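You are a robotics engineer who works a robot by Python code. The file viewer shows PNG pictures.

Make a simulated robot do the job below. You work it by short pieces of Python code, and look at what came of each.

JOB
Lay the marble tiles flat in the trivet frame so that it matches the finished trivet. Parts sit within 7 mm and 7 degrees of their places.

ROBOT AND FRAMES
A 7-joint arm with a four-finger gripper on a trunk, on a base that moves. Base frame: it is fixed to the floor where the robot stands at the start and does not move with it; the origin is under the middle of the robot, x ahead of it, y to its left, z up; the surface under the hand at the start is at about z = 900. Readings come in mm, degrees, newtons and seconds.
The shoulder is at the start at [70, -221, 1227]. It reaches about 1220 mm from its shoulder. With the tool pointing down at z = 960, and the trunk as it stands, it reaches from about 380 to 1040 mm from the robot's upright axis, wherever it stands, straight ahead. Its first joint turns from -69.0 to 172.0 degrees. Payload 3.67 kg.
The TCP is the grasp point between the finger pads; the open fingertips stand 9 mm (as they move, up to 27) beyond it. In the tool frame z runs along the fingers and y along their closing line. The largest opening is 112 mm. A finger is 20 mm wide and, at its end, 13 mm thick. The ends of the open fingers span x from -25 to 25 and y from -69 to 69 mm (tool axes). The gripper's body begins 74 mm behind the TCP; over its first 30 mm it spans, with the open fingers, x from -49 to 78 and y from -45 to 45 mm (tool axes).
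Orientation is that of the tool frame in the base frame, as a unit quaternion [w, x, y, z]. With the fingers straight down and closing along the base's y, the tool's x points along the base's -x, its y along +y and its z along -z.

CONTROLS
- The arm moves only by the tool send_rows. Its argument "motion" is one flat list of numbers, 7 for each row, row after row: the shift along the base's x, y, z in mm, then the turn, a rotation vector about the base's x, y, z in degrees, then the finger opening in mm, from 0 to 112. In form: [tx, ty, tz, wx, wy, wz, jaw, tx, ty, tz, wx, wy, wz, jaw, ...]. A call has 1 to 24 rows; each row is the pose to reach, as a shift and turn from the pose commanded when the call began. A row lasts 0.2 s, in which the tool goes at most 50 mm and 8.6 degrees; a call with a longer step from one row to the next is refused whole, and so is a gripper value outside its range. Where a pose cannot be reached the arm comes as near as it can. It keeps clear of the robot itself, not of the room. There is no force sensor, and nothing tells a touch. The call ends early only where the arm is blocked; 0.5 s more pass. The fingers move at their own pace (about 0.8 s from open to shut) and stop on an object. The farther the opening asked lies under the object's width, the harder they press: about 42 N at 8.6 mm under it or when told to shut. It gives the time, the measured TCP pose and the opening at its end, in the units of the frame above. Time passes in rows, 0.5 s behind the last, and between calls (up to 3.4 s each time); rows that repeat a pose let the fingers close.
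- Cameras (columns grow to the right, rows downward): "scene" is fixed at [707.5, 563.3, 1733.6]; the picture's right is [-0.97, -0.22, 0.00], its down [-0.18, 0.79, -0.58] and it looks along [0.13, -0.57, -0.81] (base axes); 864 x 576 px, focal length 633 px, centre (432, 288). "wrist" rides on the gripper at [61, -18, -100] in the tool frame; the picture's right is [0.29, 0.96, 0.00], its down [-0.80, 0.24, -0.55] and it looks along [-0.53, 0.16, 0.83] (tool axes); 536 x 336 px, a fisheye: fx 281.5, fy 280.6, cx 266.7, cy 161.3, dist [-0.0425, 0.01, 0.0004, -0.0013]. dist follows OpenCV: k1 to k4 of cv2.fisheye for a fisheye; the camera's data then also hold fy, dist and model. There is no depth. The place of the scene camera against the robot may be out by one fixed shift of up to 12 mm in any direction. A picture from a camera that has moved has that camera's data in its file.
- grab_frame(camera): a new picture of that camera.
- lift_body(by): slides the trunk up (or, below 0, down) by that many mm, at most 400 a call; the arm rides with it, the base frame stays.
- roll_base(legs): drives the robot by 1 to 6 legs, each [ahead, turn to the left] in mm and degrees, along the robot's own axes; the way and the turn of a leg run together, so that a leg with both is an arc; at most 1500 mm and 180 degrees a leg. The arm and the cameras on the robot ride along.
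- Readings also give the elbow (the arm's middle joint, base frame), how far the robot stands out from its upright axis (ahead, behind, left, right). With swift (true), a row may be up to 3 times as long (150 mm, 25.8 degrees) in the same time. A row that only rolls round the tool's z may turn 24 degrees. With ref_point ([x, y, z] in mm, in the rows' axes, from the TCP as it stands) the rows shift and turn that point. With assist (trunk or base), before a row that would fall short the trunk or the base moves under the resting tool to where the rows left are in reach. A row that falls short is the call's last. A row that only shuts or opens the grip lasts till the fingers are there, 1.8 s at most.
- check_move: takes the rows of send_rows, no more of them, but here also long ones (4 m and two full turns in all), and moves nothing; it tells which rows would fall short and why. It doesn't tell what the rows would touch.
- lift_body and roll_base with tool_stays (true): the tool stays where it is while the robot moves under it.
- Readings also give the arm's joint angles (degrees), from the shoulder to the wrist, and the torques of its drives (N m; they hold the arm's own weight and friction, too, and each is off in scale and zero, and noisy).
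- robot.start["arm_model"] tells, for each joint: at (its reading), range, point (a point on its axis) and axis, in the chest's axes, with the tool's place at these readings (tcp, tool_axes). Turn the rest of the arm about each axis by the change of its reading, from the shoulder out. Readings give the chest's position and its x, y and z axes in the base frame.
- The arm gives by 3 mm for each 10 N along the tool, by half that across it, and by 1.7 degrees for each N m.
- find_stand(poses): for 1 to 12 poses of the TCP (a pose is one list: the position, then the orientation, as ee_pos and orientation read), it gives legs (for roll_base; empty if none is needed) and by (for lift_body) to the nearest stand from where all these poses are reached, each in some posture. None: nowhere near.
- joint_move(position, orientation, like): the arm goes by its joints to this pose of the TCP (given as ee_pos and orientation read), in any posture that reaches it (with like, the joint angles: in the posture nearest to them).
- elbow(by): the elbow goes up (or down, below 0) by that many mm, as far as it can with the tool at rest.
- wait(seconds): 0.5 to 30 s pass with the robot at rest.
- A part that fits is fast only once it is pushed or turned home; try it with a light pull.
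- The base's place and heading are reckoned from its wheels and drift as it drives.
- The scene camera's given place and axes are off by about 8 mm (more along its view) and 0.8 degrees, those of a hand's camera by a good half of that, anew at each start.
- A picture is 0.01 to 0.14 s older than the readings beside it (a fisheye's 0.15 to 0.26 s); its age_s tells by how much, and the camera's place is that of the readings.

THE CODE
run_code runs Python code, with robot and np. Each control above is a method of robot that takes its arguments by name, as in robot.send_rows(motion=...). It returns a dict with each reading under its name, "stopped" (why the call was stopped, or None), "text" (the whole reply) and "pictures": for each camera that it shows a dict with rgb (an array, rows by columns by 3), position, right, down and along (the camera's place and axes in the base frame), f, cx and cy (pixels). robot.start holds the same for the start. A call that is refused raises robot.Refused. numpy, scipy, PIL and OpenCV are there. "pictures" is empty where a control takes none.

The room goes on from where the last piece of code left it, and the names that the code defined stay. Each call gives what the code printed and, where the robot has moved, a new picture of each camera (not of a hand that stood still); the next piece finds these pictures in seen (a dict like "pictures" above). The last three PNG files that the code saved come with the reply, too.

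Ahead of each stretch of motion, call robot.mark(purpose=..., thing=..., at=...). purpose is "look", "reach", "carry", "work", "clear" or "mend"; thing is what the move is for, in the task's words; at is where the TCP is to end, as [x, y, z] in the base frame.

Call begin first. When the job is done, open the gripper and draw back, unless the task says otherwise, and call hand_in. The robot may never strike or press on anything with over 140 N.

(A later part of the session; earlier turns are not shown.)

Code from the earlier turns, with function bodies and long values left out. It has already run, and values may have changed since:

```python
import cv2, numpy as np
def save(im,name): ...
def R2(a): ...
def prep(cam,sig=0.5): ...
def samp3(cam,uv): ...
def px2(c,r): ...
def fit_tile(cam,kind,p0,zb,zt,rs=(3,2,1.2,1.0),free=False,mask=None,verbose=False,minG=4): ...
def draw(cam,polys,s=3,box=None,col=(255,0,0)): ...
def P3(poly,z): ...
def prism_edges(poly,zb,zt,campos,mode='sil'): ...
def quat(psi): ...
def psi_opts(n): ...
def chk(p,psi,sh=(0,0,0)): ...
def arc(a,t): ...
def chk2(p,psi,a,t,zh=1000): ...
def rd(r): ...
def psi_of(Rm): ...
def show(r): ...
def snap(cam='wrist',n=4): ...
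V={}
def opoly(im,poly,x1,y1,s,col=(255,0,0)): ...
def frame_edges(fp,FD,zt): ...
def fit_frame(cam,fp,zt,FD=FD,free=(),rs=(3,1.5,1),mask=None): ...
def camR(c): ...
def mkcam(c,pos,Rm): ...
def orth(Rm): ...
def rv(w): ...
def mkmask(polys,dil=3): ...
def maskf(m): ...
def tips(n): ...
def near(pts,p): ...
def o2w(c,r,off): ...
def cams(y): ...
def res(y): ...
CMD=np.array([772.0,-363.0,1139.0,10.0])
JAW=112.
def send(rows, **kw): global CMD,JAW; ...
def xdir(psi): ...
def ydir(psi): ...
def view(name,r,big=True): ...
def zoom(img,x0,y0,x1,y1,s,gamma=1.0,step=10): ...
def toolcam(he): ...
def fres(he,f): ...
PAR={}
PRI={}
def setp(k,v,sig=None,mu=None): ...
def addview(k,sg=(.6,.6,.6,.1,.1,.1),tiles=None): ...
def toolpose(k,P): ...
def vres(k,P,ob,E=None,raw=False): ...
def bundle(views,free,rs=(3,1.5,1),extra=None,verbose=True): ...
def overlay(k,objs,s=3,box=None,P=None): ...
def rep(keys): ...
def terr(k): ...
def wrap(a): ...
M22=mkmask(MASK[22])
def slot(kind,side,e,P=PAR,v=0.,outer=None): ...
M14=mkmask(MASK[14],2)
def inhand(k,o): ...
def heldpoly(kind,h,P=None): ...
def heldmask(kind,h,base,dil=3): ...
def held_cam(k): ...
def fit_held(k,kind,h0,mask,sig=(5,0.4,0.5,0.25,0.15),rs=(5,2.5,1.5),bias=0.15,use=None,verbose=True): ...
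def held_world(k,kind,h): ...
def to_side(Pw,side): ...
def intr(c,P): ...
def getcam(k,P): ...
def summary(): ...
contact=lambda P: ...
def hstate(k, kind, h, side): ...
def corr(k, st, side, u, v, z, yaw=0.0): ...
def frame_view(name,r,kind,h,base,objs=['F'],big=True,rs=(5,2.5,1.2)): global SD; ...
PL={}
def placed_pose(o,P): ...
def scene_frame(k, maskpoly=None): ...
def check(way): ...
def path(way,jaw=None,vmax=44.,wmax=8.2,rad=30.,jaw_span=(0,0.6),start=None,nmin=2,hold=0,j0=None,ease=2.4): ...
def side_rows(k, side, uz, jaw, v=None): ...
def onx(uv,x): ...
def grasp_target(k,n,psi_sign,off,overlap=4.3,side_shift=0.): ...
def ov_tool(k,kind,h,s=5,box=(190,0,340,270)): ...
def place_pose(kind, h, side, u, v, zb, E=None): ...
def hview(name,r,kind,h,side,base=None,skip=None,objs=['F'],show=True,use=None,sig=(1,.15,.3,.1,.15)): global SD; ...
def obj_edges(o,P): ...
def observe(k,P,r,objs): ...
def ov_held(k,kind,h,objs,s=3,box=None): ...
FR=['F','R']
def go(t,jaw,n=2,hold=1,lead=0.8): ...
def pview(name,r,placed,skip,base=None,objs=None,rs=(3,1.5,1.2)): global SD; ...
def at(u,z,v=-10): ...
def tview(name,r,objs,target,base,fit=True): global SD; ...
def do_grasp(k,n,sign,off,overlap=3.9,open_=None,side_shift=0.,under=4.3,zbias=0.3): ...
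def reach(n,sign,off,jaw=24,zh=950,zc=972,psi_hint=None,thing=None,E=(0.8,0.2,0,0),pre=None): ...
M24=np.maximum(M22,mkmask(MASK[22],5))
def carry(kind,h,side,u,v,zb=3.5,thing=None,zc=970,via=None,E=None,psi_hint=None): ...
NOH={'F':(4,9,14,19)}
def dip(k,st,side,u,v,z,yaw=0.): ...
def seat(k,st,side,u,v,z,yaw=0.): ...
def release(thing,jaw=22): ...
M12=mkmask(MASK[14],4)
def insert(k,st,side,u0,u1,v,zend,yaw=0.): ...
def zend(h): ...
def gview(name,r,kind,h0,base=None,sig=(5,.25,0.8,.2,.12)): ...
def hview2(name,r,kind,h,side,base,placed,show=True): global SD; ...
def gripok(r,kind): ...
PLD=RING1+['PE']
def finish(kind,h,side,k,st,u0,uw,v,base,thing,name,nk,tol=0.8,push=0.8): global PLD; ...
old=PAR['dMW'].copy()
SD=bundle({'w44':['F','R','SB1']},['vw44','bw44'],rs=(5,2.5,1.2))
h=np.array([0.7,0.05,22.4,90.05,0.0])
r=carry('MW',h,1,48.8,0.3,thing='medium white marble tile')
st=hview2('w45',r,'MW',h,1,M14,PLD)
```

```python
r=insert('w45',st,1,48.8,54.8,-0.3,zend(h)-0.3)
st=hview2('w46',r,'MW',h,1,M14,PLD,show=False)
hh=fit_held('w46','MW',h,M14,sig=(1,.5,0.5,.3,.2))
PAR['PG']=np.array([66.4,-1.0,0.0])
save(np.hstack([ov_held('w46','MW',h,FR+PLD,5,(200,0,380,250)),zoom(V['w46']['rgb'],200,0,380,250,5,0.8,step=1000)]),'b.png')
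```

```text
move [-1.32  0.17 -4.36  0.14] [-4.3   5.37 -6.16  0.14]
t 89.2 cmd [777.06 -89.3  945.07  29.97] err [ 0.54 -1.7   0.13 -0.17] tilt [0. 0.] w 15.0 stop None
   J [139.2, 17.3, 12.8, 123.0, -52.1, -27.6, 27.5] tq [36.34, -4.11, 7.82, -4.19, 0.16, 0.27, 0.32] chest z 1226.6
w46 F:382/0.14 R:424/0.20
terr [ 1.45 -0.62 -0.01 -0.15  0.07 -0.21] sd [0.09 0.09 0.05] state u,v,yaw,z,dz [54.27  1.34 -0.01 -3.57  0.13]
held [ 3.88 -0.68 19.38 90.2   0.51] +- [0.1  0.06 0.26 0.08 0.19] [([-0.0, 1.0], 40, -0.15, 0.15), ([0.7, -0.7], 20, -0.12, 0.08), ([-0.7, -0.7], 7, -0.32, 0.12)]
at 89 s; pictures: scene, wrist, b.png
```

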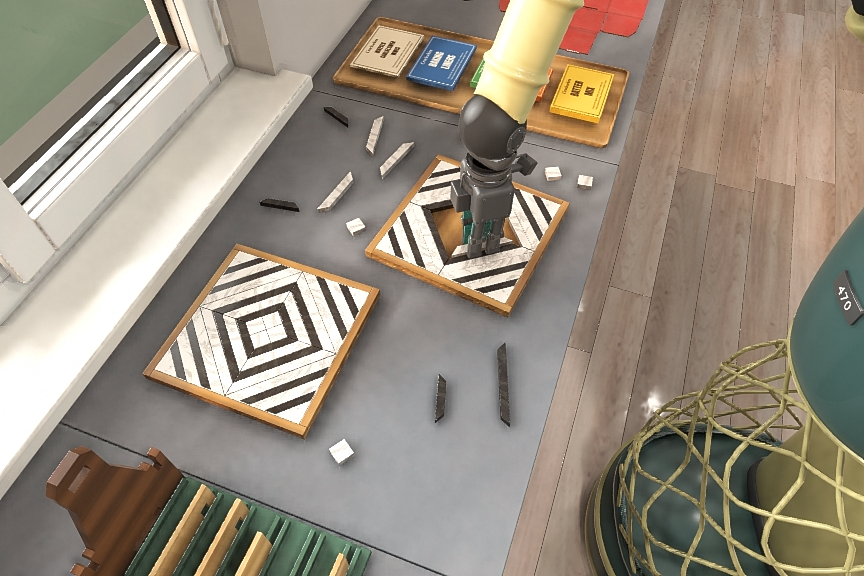

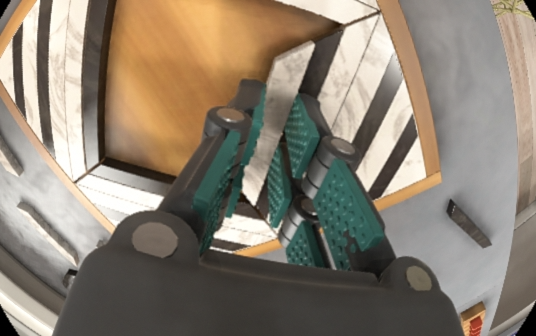

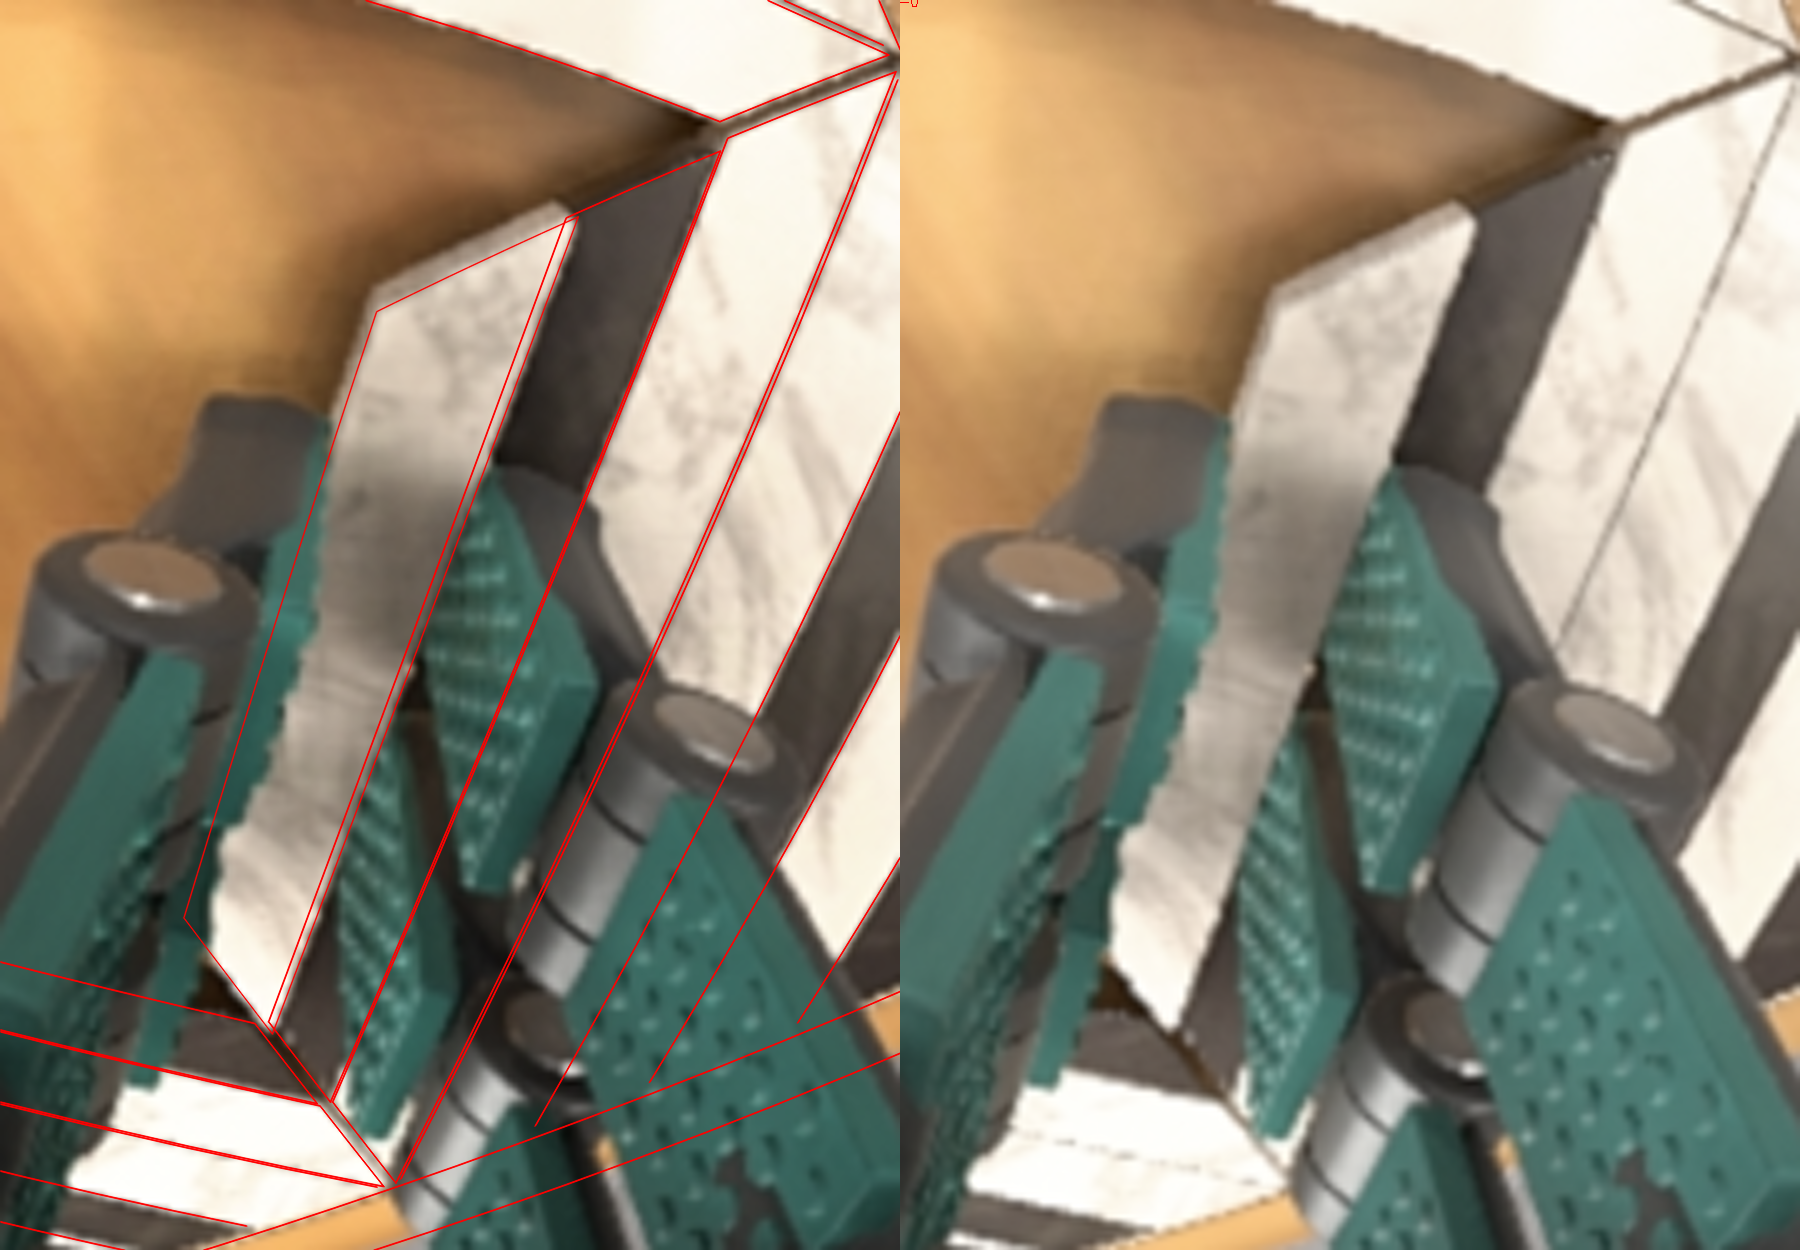

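```python
def after(name,kind,side,r,nk,st,base=None,box=(190,0,370,250),fit=True,others=()):
    global PLD,SD
    PL[name]=(kind,side);setp(name,[st[0],st[1],0],[2,2,1]);PLD=PLD+[name] if name not in PLD else PLD
    view(nk,r,False);V[nk]['mask']=M22 if base is None else base;V[nk]['skip']=dict(NOH);addview(nk,(1.5,1.5,1.5,.12,.12,.2))
    bundle({nk:FR},['v'+nk,'b'+nk],rs=(5,2.5,1.2),verbose=False)
    a=ov_held(nk,None,None,[name]+list(others),5,box);b=zoom(V[nk]['rgb'],*box,5,0.8,step=1000)
    save(np.hstack([a,b]),'a.png')
t=corr('w46',st,1,54.2,-0.4,st[3]-0.2)
robot.mark(purpose='carry',thing='medium white marble tile',at=[float(v) for v in t[:3]])
r=send([list(t)+[JAW],list(t)+[JAW],list(t)+[22],list(t)+[22]])
after('PH','MW',1,r,'w47',[54.4,-0.4],others=['PG'])
```

```text
t 90.3 cmd [778.6  -88.5  944.87  29.98] err [ 0.4  -0.3   0.83 -0.08] tilt [-0.14  0.08] w 21.9 stop None
   J [139.1, 17.6, 13.1, 122.8, -51.8, -27.9, 27.2] tq [35.86, -3.04, 5.84, -7.48, -0.44, -0.09, 0.24] chest z 1226.6
at 90 s; pictures: scene, wrist, a.png
```

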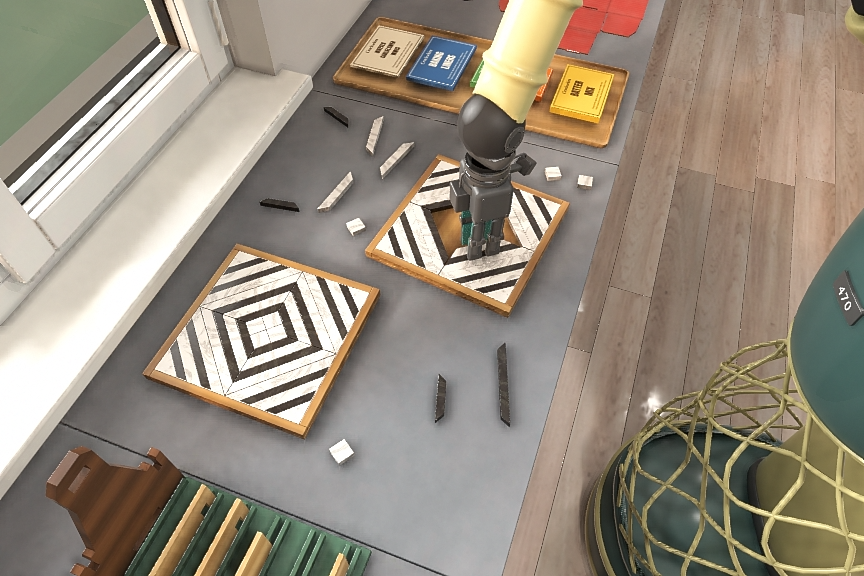

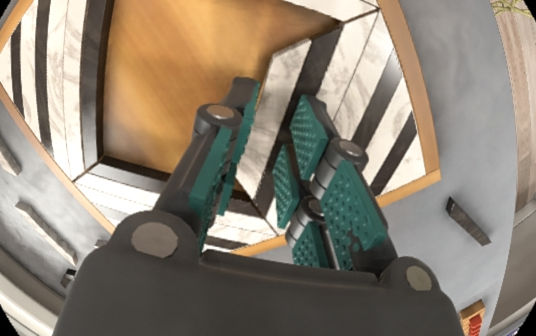

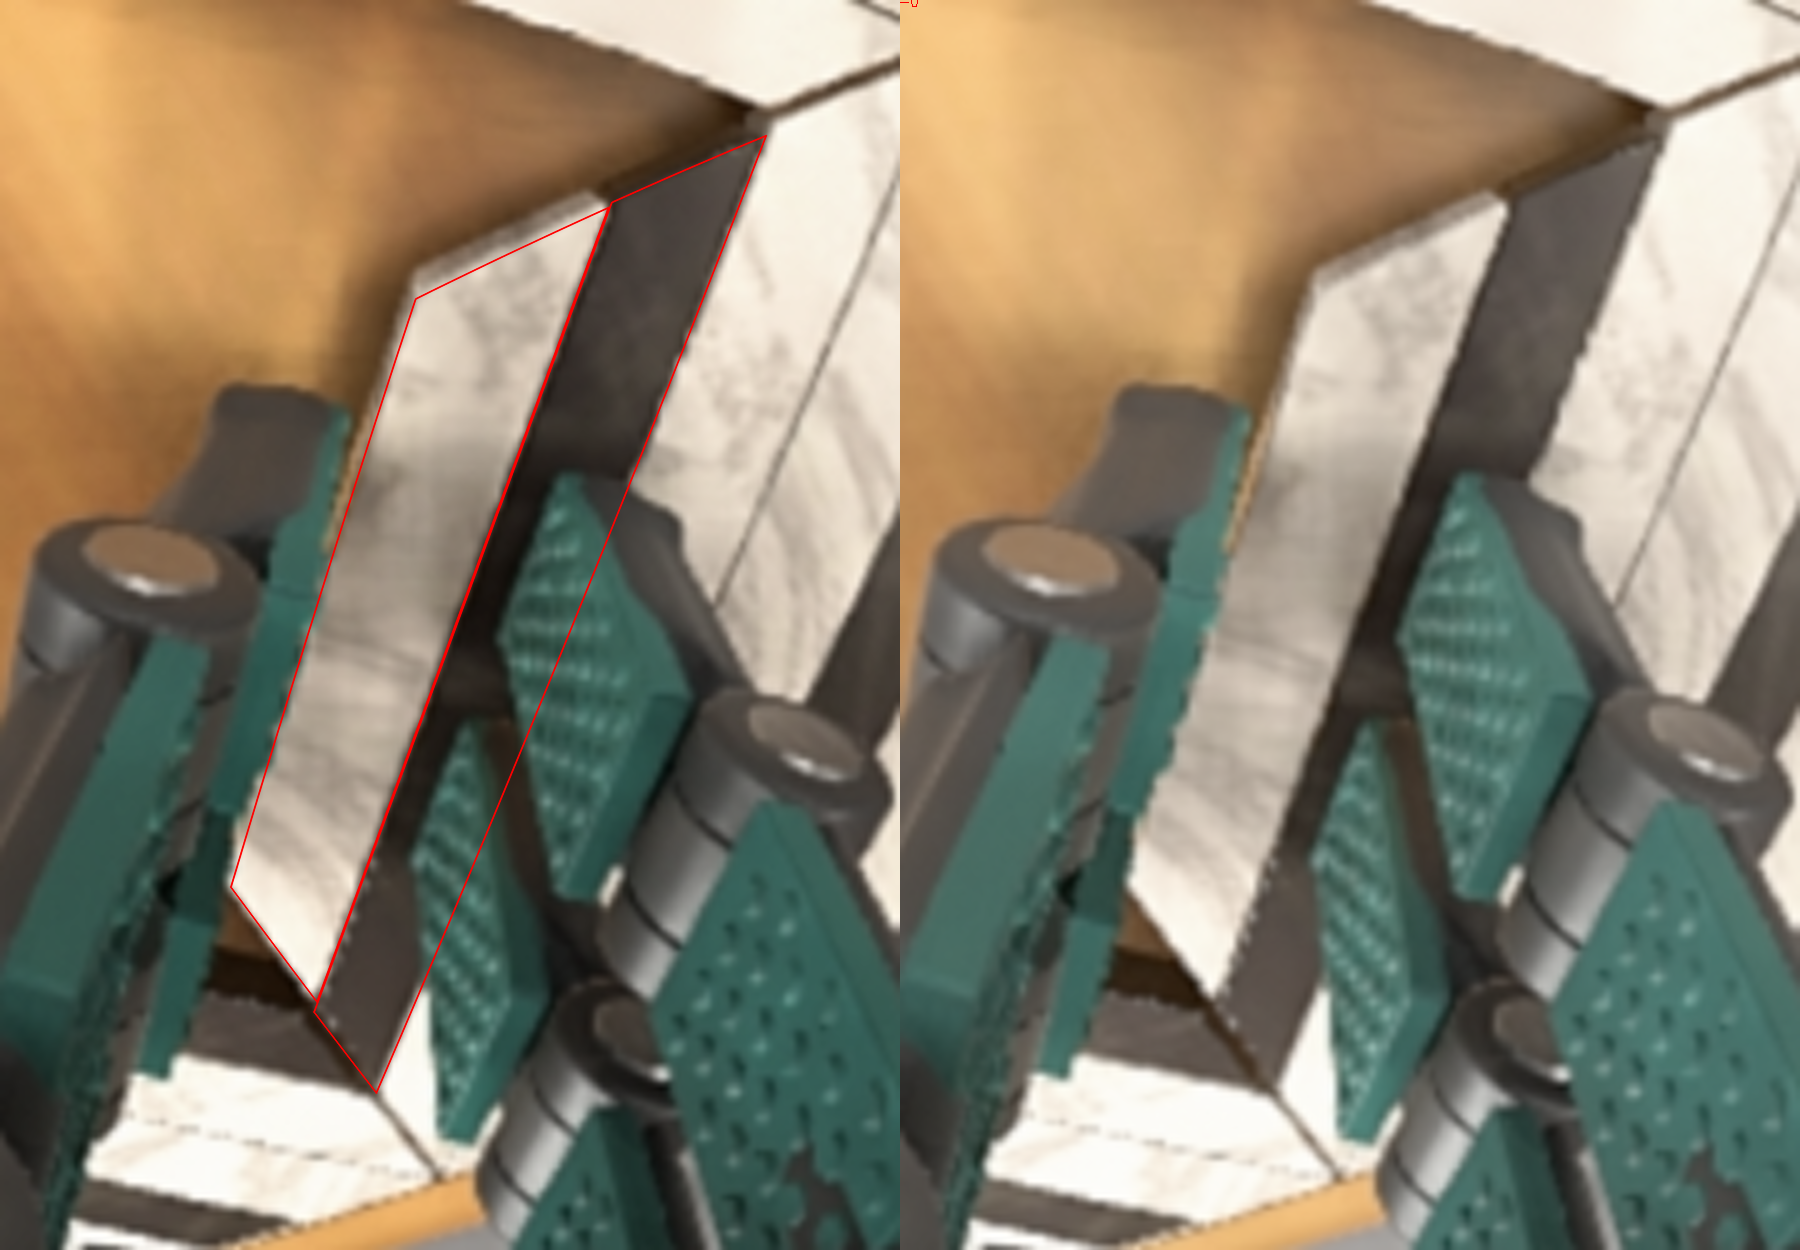

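```python
p=PAR['LB4'];print(check([[CMD[0],CMD[1],972,CMD[3]],[p[0],p[1],972,102],[p[0],p[1],930,102]]))
r=reach('LB4',-1,3,jaw=22,thing='long black marble tile',E=(1,0.5,0,0))
tview('w48',r,['LB4','F','R','SB1','Q1'],'LB4',M24)
```

```text
every row is in reach
13 rows, psi 102.0
t 93.0 cmd [702.92 130.89 950.   101.95] err [-0.02  0.11  0.8  -0.02] tilt [ 0.11 -0.23] w 21.9 stop None
   J [130.2, 8.6, 38.5, 120.3, -63.2, -38.4, -12.8] tq [38.91, 5.61, 9.36, -6.46, -0.54, -0.04, 0.13] chest z 1226.8
w48 LB4:63/0.46 SB1:97/0.12 Q1:32/0.10
terr [ 1.14  0.98  1.43 -0.04  0.19 -0.04] sd [0.12 0.23 0.31 0.1  0.08 0.06] LB4 [ 703.09  134.11 -168.6 ] [-0.22 -0.22 -0.56]
at 93 s; pictures: scene, wrist, w.png
```

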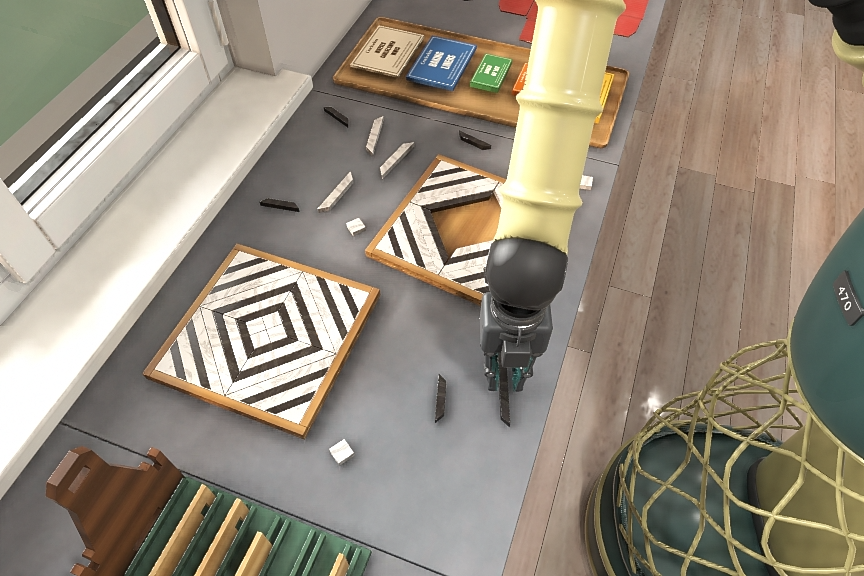

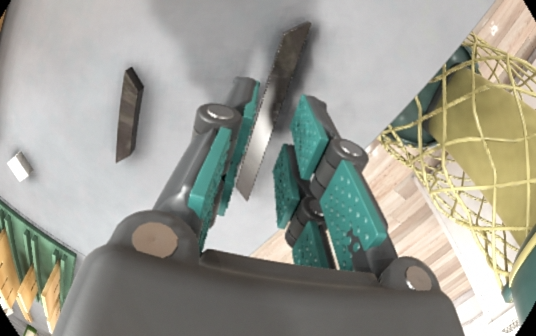

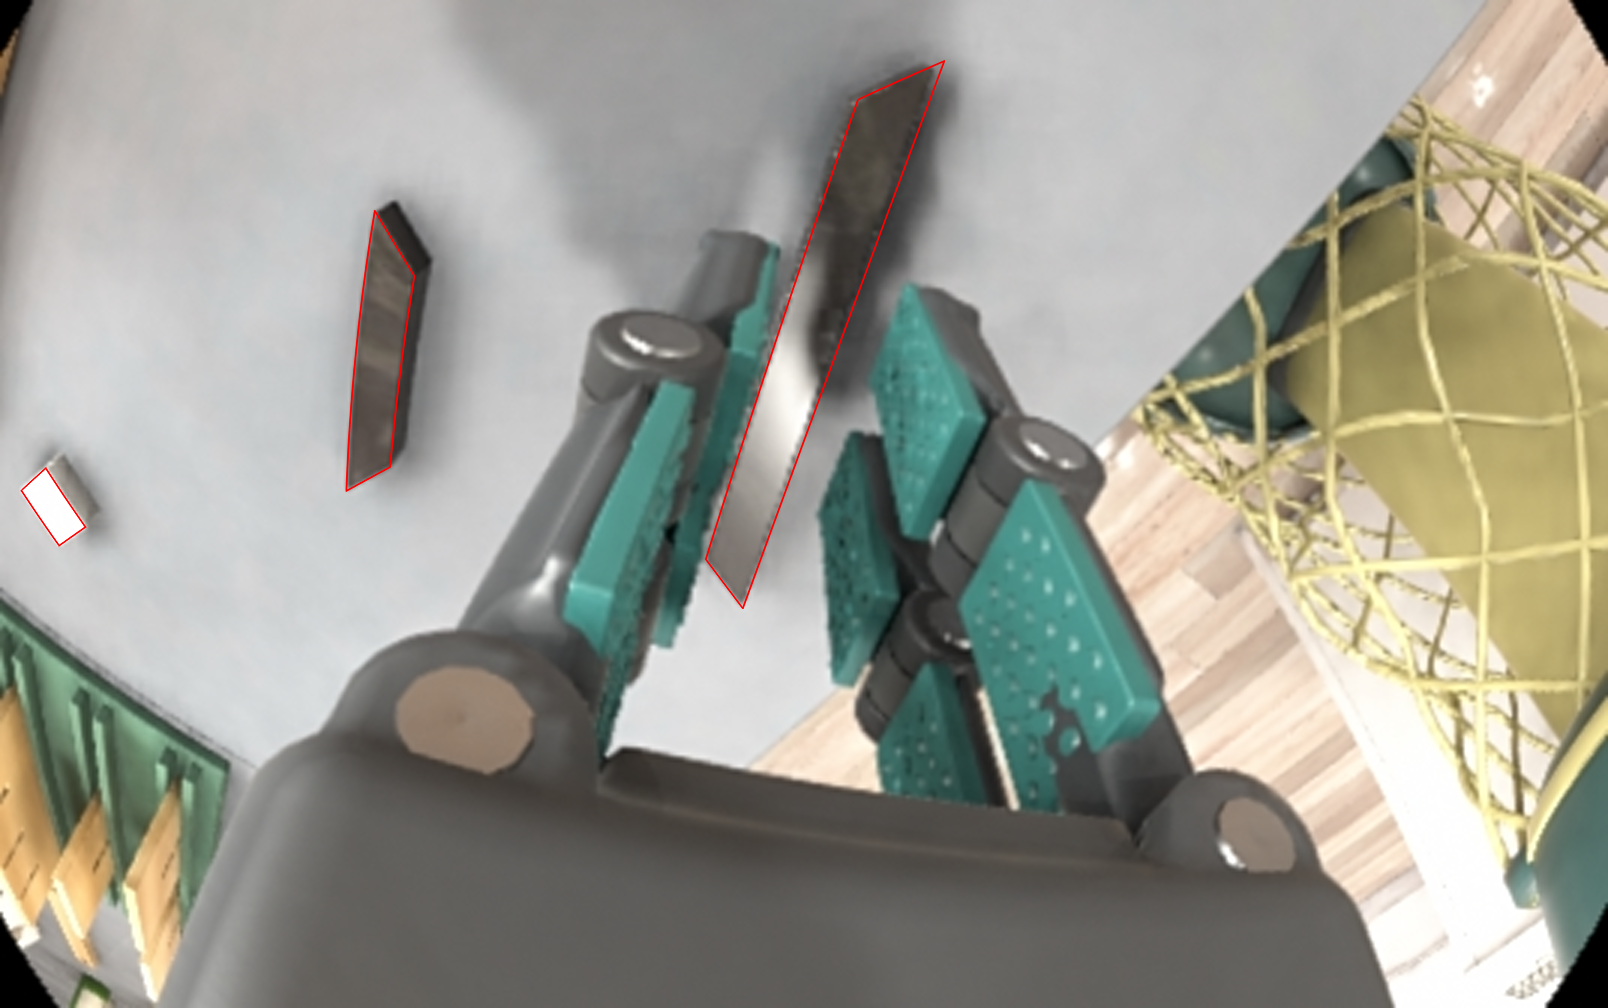

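```python
r=do_grasp('w48','LB4',-1,3,overlap=3.4,zbias=0.0)
h=gview('w49',r,'LB',[-3,0,23.3,90,0],M12);print(gripok(r,'LB'))
h2=fit_held('w49','LB',np.array([-3,0,23.3,90,0]),M12,sig=(5,.25,0.8,.2,.12),bias=0.25)
V['w49']['mask']=heldmask('LB',h,M12);addview('w49',(1.5,1.5,1.5,.12,.12,.2))
SD=bundle({'w49':['SB1','Q1']},['vw49','bw49'],rs=(5,2.5,1.2));print(terr('w49'),SD['vw49'],inhand('w49','LB4'))
```

```text
move [ -0.39  -0.71 -18.77  -0.52]
t 94.6 cmd [702.54 130.18 931.23 101.43] err [ 1.06 -1.08  0.97  0.17] tilt [-0.14 -0.18] w 12.2 stop None
   J [129.1, 7.3, 37.1, 120.1, -64.4, -36.3, -11.3] tq [38.57, 6.4, 10.41, -7.51, -0.45, 0.21, 0.17] chest z 1226.7
held [-1.45  0.61 21.38 90.81  0.02] +- [0.12 0.04 0.24 0.06 0.12] [([-0.0, 1.0], 29, 0.05, 0.18), ([0.7, -0.7], 15, -0.02, 0.09), ([0.0, -1.0], 14, 0.23, 0.35), ([-0.7, -0.7], 4, -0.08, 0.04)]
overlap 5.62
True
held [-1.5   0.66 21.71 90.9   0.  ] +- [0.12 0.04 0.24 0.06 0.12] [([-0.0, 1.0], 29, 0.06, 0.2), ([0.7, -0.7], 15, -0.02, 0.1), ([0.0, -1.0], 14, 0.26, 0.34), ([-0.7, -0.7], 4, -0.07, 0.04)]
w49 SB1:102/0.15 Q1:22/0.15
[ 1.12336947  1.01664859  0.32004582 -0.12858979  0.01274683 -0.03936709] [0.1384377  0.35722074 0.52696713 0.10501249 0.1031916  0.07258923] (array([-2.98144553, -0.0073042 , 23.20386245]), np.float64(89.90789709148207))
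at 95 s; pictures: scene, wrist, a.png
```

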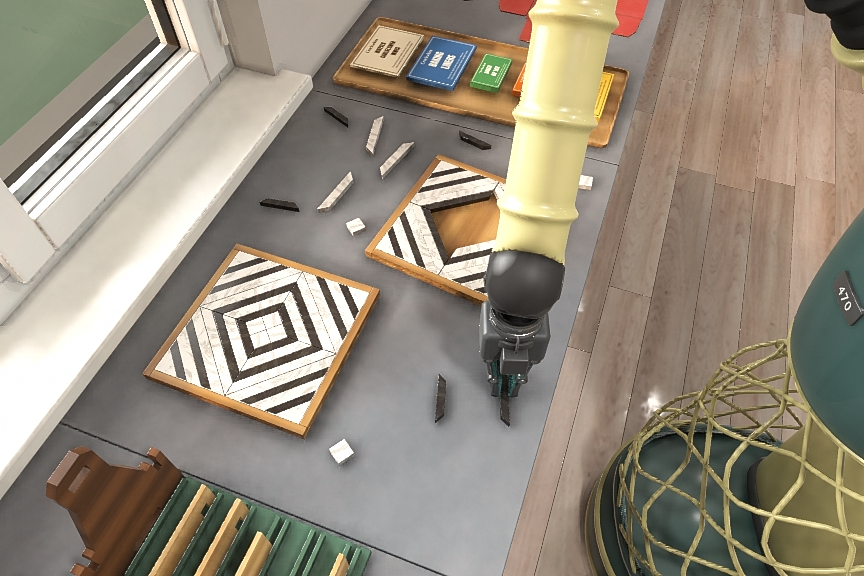

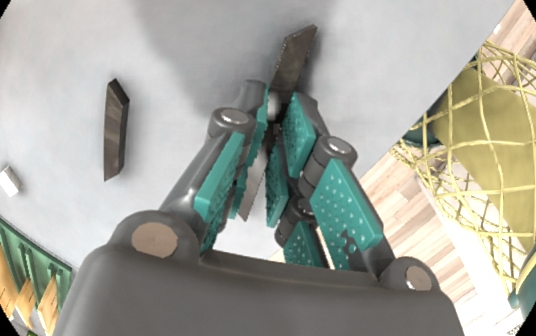

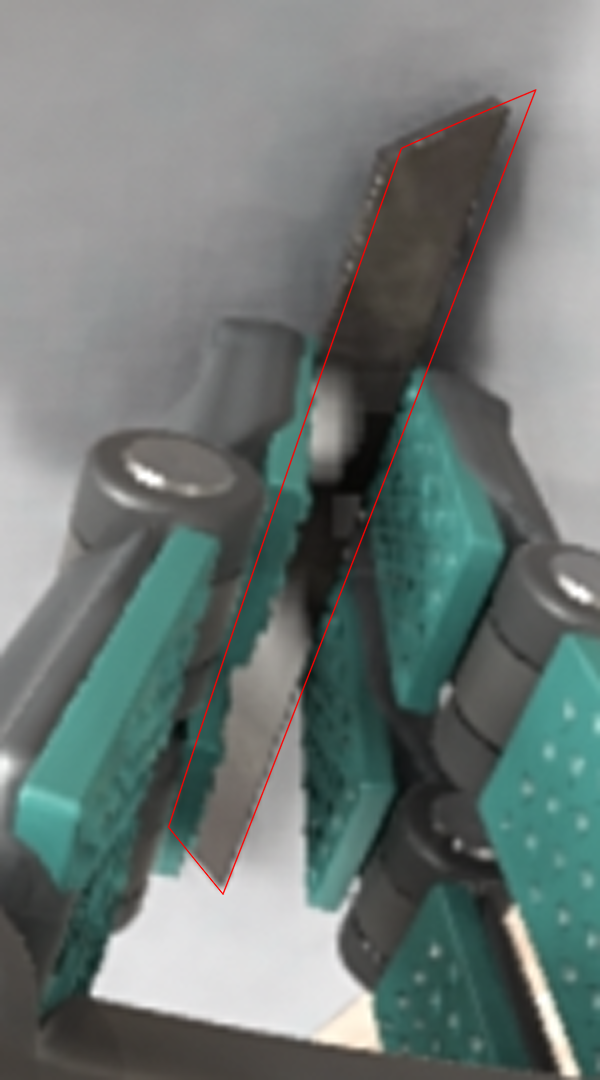

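```python
h=fit_held('w49','LB',np.array([-3,0.1,23.2,90.1,0]),M12,sig=(1.5,.15,0.6,.1,.1),rs=(1.5,1.2),bias=0.25)
save(ov_tool('w49','LB',h,4),'a.png')
r=carry('LB',h,2,65.1,-1.1,thing='long black marble tile')
st=hview2('w50',r,'LB',h,2,M12,PLD)
h2=fit_held('w50','LB',h,M12,sig=(1.5,.2,0.6,.15,.1),rs=(2,1.2),bias=0.25);print(hstate('w50','LB',h2,2))
save(np.hstack([ov_held('w50','LB',h2,FR+PLD,5,(200,0,380,250)),zoom(V['w50']['rgb'],200,0,380,250,5,0.8,step=1000)]),'b.png')
```

```text
held [-3.14  0.16 23.01 90.02  0.02] +- [0.12 0.05 0.22 0.06 0.1 ] [([-0.0, 1.0], 35, -0.03, 0.21), ([0.7, -0.7], 16, 0.0, 0.08), ([-0.7, -0.7], 4, 0.0, 0.05)]
11 rows to [ 751.4 -161.9  951.8  119.8]
t 97.4 cmd [ 751.38 -161.88  951.85  119.8 ] err [-0.28 -0.12 -0.25  0.04] tilt [-0.2   0.11] w 12.2 stop None
   J [139.3, 40.1, 18.9, 127.9, -75.2, -44.1, -51.8] tq [32.55, -13.59, 11.15, -4.97, -0.4, 0.07, 0.23] chest z 1226.2
w50 F:344/0.13 R:392/0.14
terr [ 0.82 -0.27 -0.14  0.04 -0.21 -0.04] sd [0.09 0.09 0.07] state u,v,yaw,z,dz [65.53 -0.54  0.04  2.46  0.23]
held [-3.41  0.55 23.35 90.49 -0.01] +- [0.54 0.08 0.5  0.06 0.1 ] [([-0.0, 1.0], 35, 0.23, 0.47), ([0.0, -1.0], 14, 0.23, 0.23), ([-0.7, -0.7], 4, -0.0, 0.02)]
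[65.92745464 -0.86503048 -0.42864418  2.12753952  0.17961896]
at 97 s; pictures: scene, wrist, a.png, w.png, b.png
```

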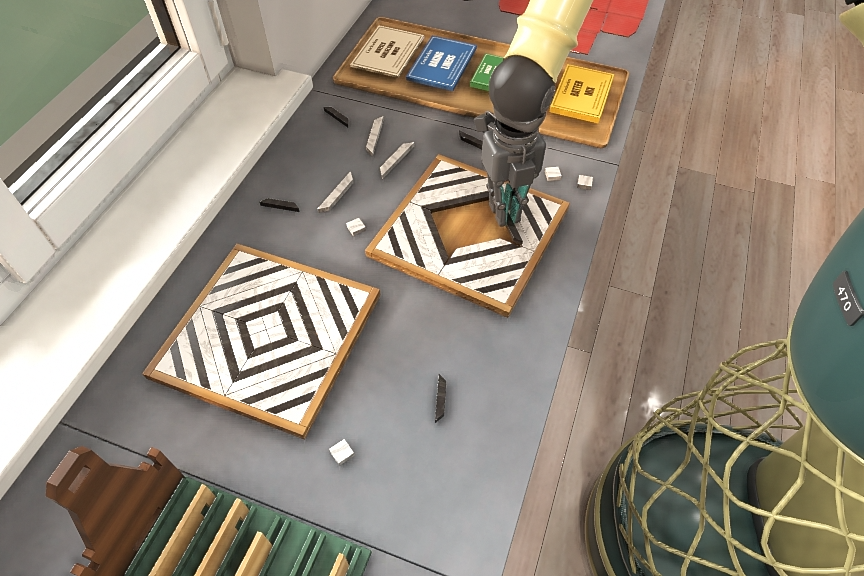

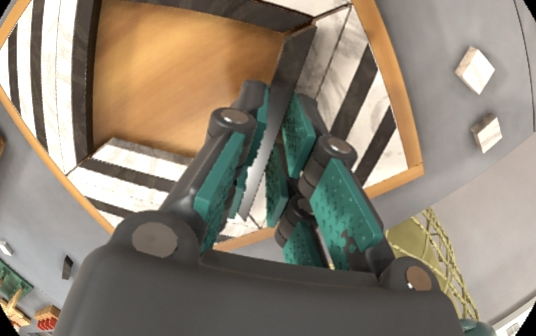

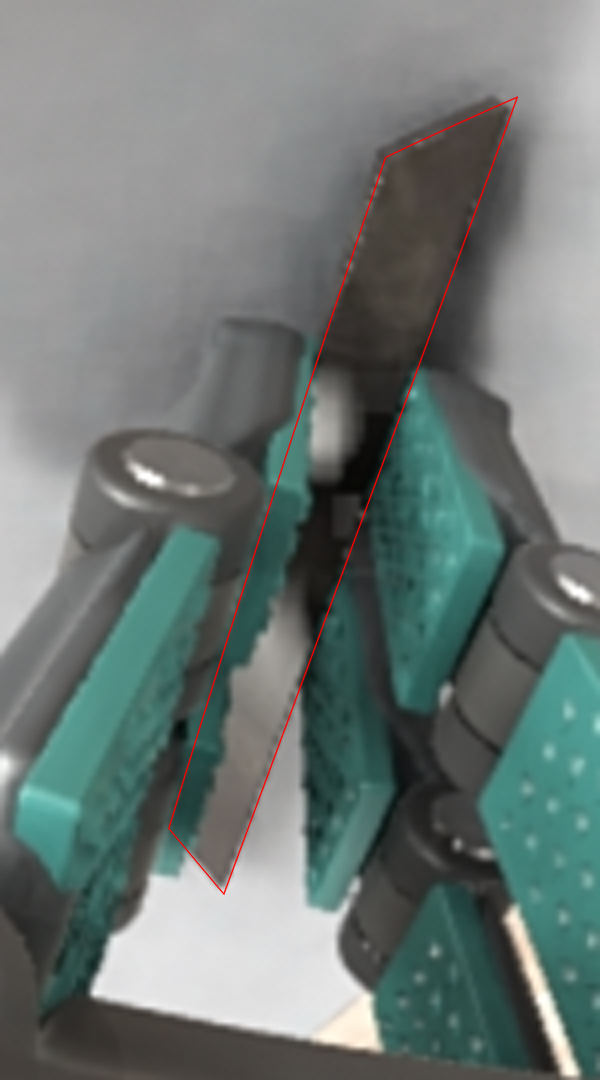

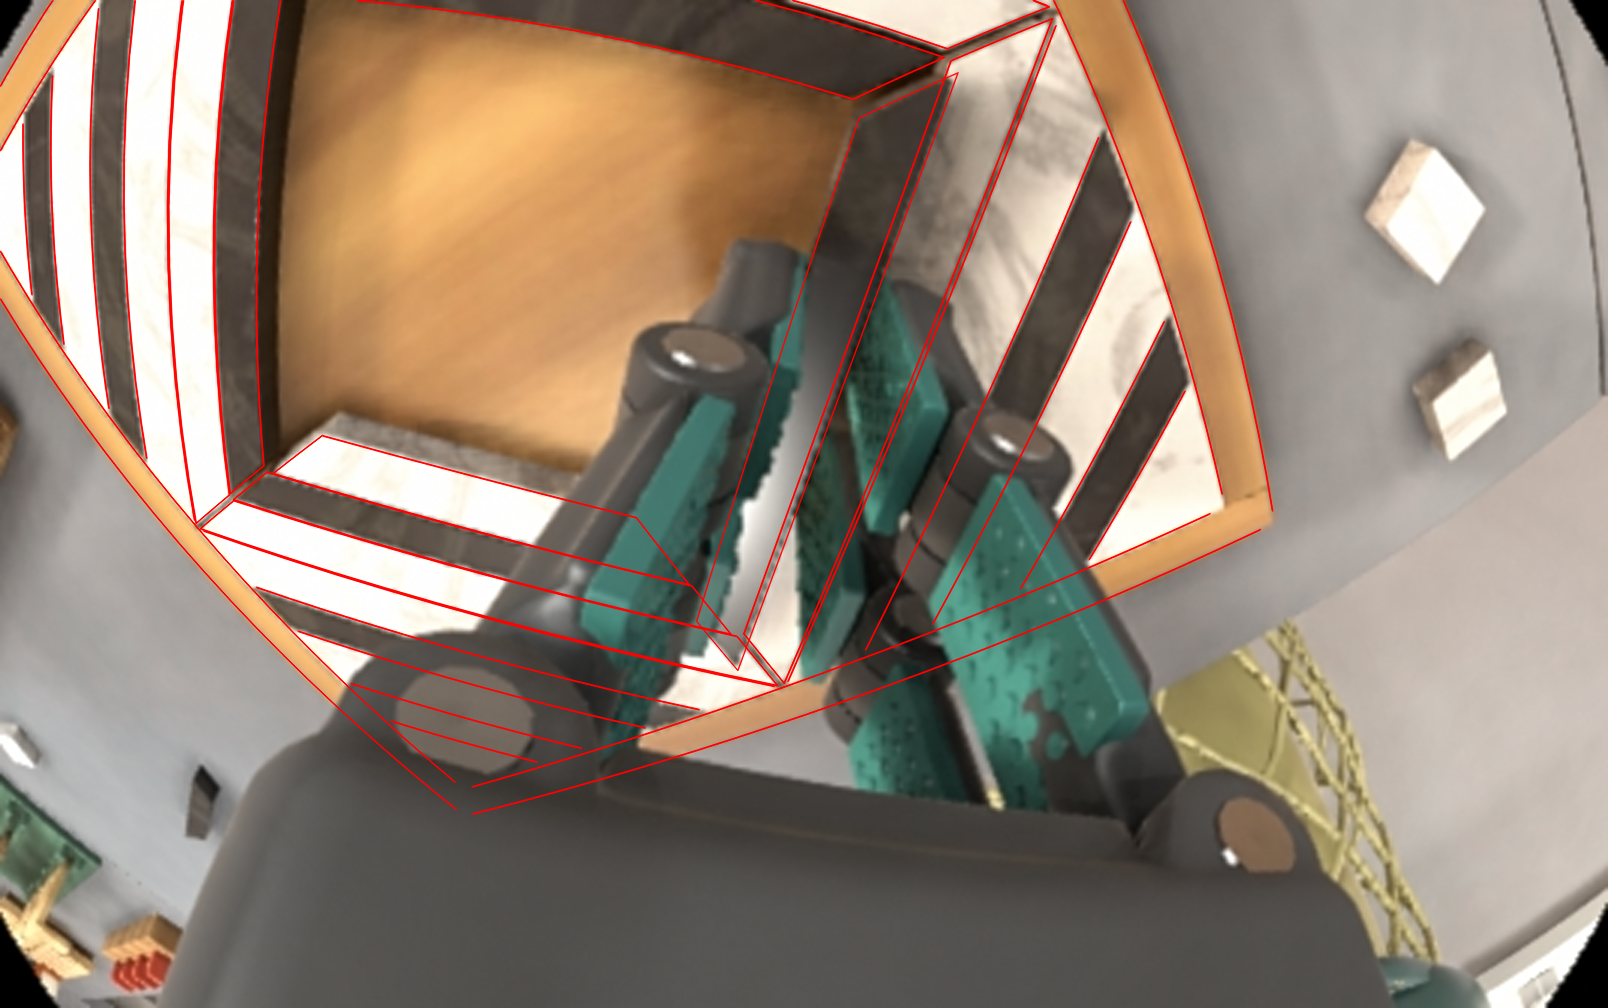

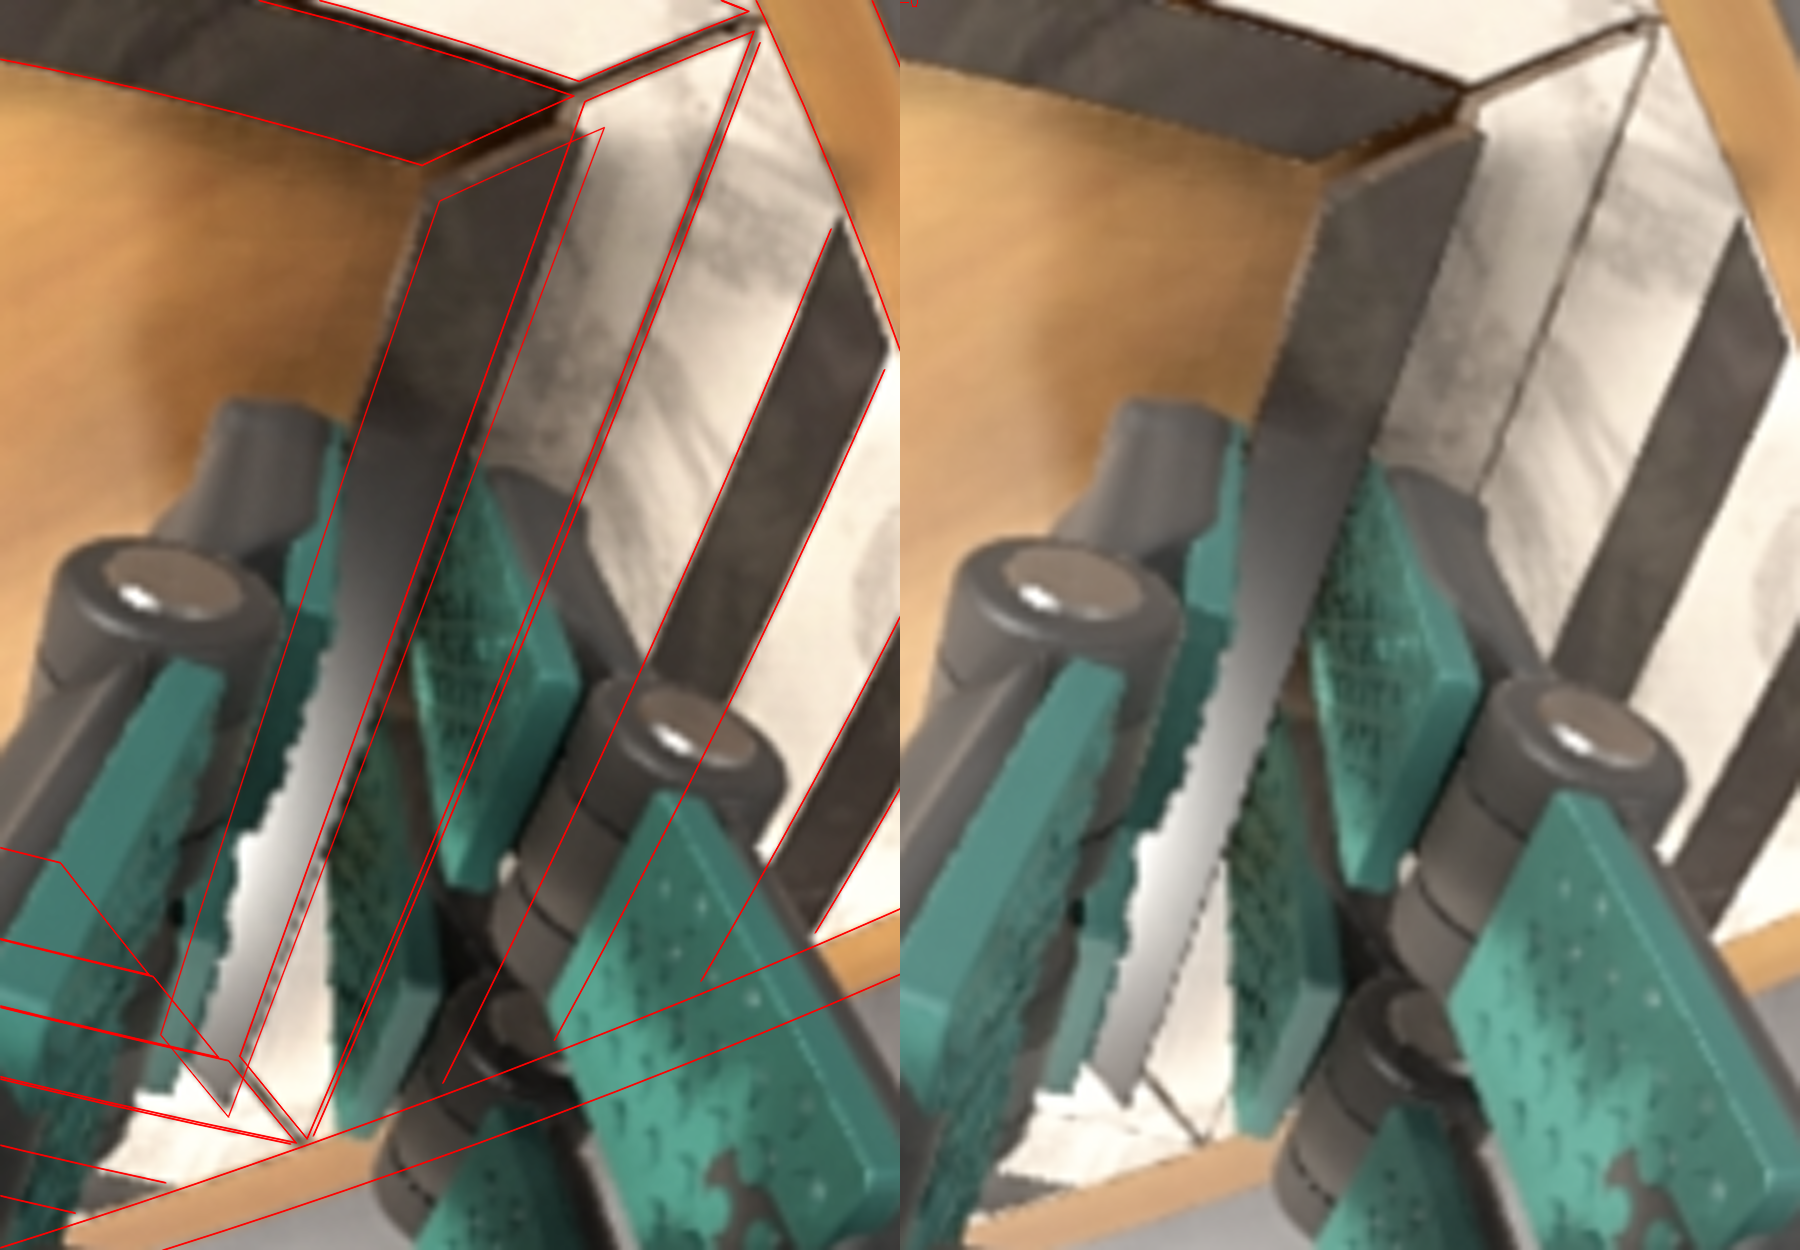

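```python
st=finish('LB',h,2,'w50',st,64.9,66.3,-1.0,M12,'long black marble tile','PI','w51',push=0.4)
```

```text
move [ 0.32  0.71 -4.76 -0.04] [-1.24 -0.19 -7.17 -0.04]
t 98.8 cmd [ 750.14 -162.07  944.68  119.76] err [ 0.46 -0.83 -0.18  0.08] tilt [-0.2   0.11] w 12.2 stop None
   J [138.7, 39.8, 18.6, 127.8, -75.9, -43.4, -51.3] tq [32.63, -11.92, 11.78, -5.26, -0.22, -0.17, 0.13] chest z 1226.2
w51 F:339/0.13 R:383/0.15
terr [ 2.39  0.05  0.98  0.09 -0.16 -0.06] sd [0.09 0.08 0.06] state u,v,yaw,z,dz [65.16 -0.47  0.06 -3.59  0.13]
NOT released
at 99 s; pictures: scene, wrist, b.png
```

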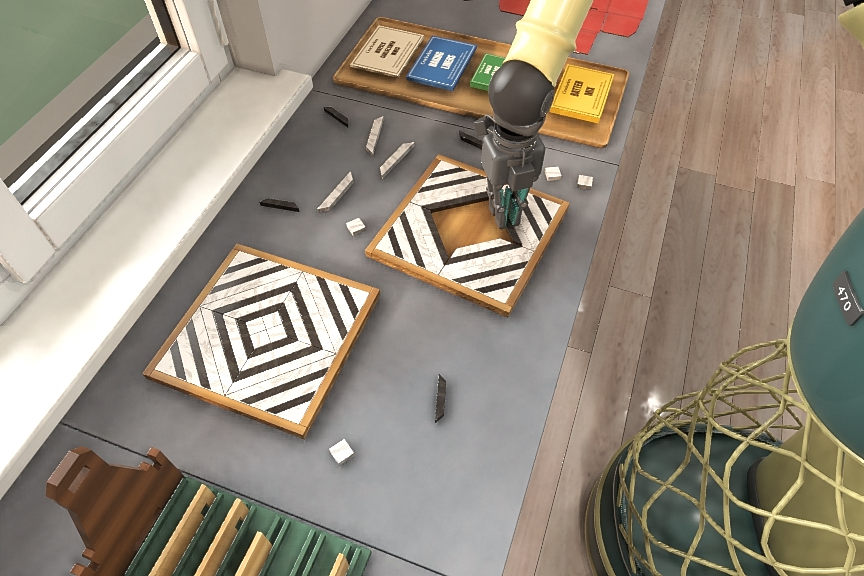

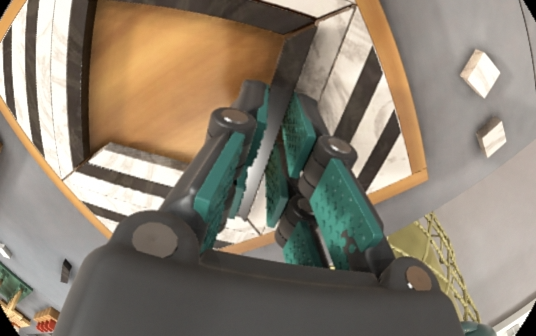

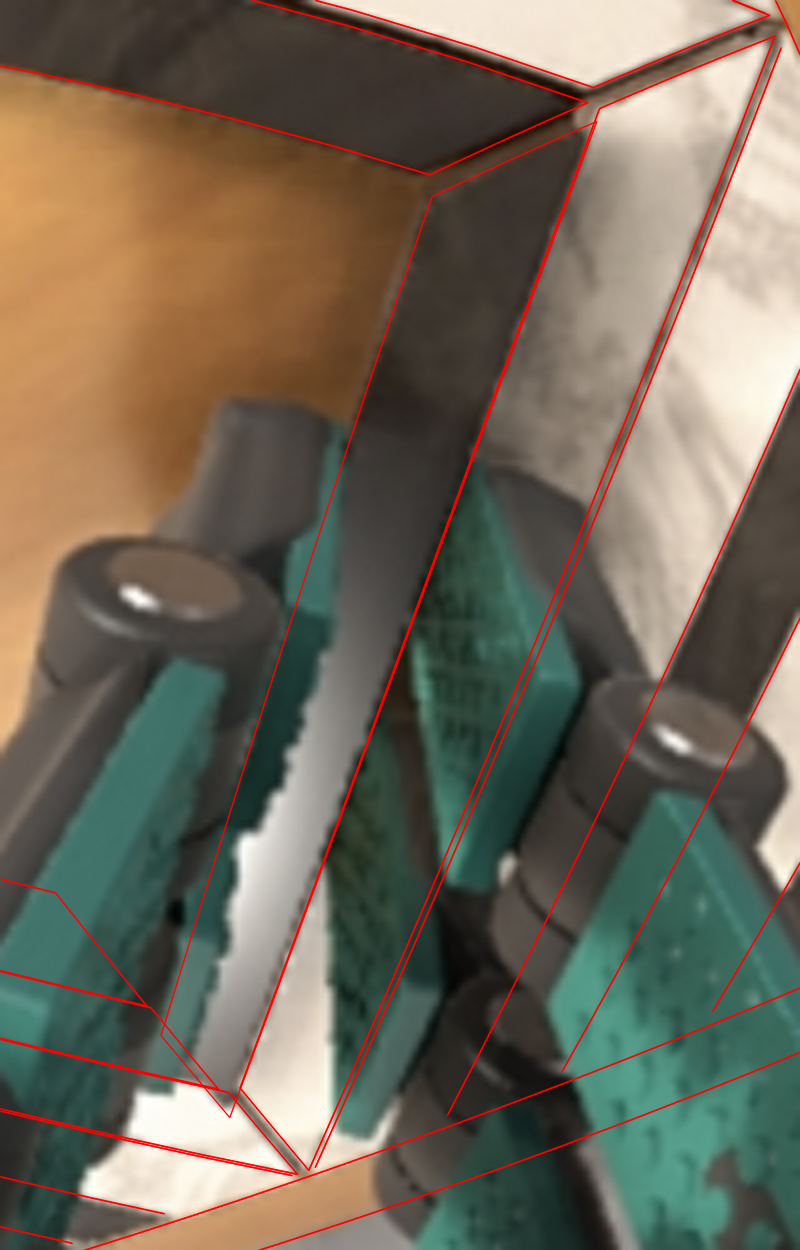

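```python
t=corr('w51',st,2,66.2,-0.7,-4.2)
r=send([list(t)+[JAW],list(t)+[JAW],list(t)+[22],list(t)+[22]])
after('PI','LB',2,r,'w52',[66.1,-0.7],others=['PF','PD'])
```

```text
t 99.9 cmd [ 749.13 -162.4   944.07  119.71] err [ 0.37 -1.7   2.43  0.13] tilt [-0.16 -0.04] w 21.6 stop None
   J [138.7, 39.8, 18.5, 127.9, -75.8, -43.5, -51.4] tq [31.61, -12.06, 11.54, -5.68, -0.45, 0.16, 0.15] chest z 1226.2
at 100 s; pictures: scene, wrist, a.png
```

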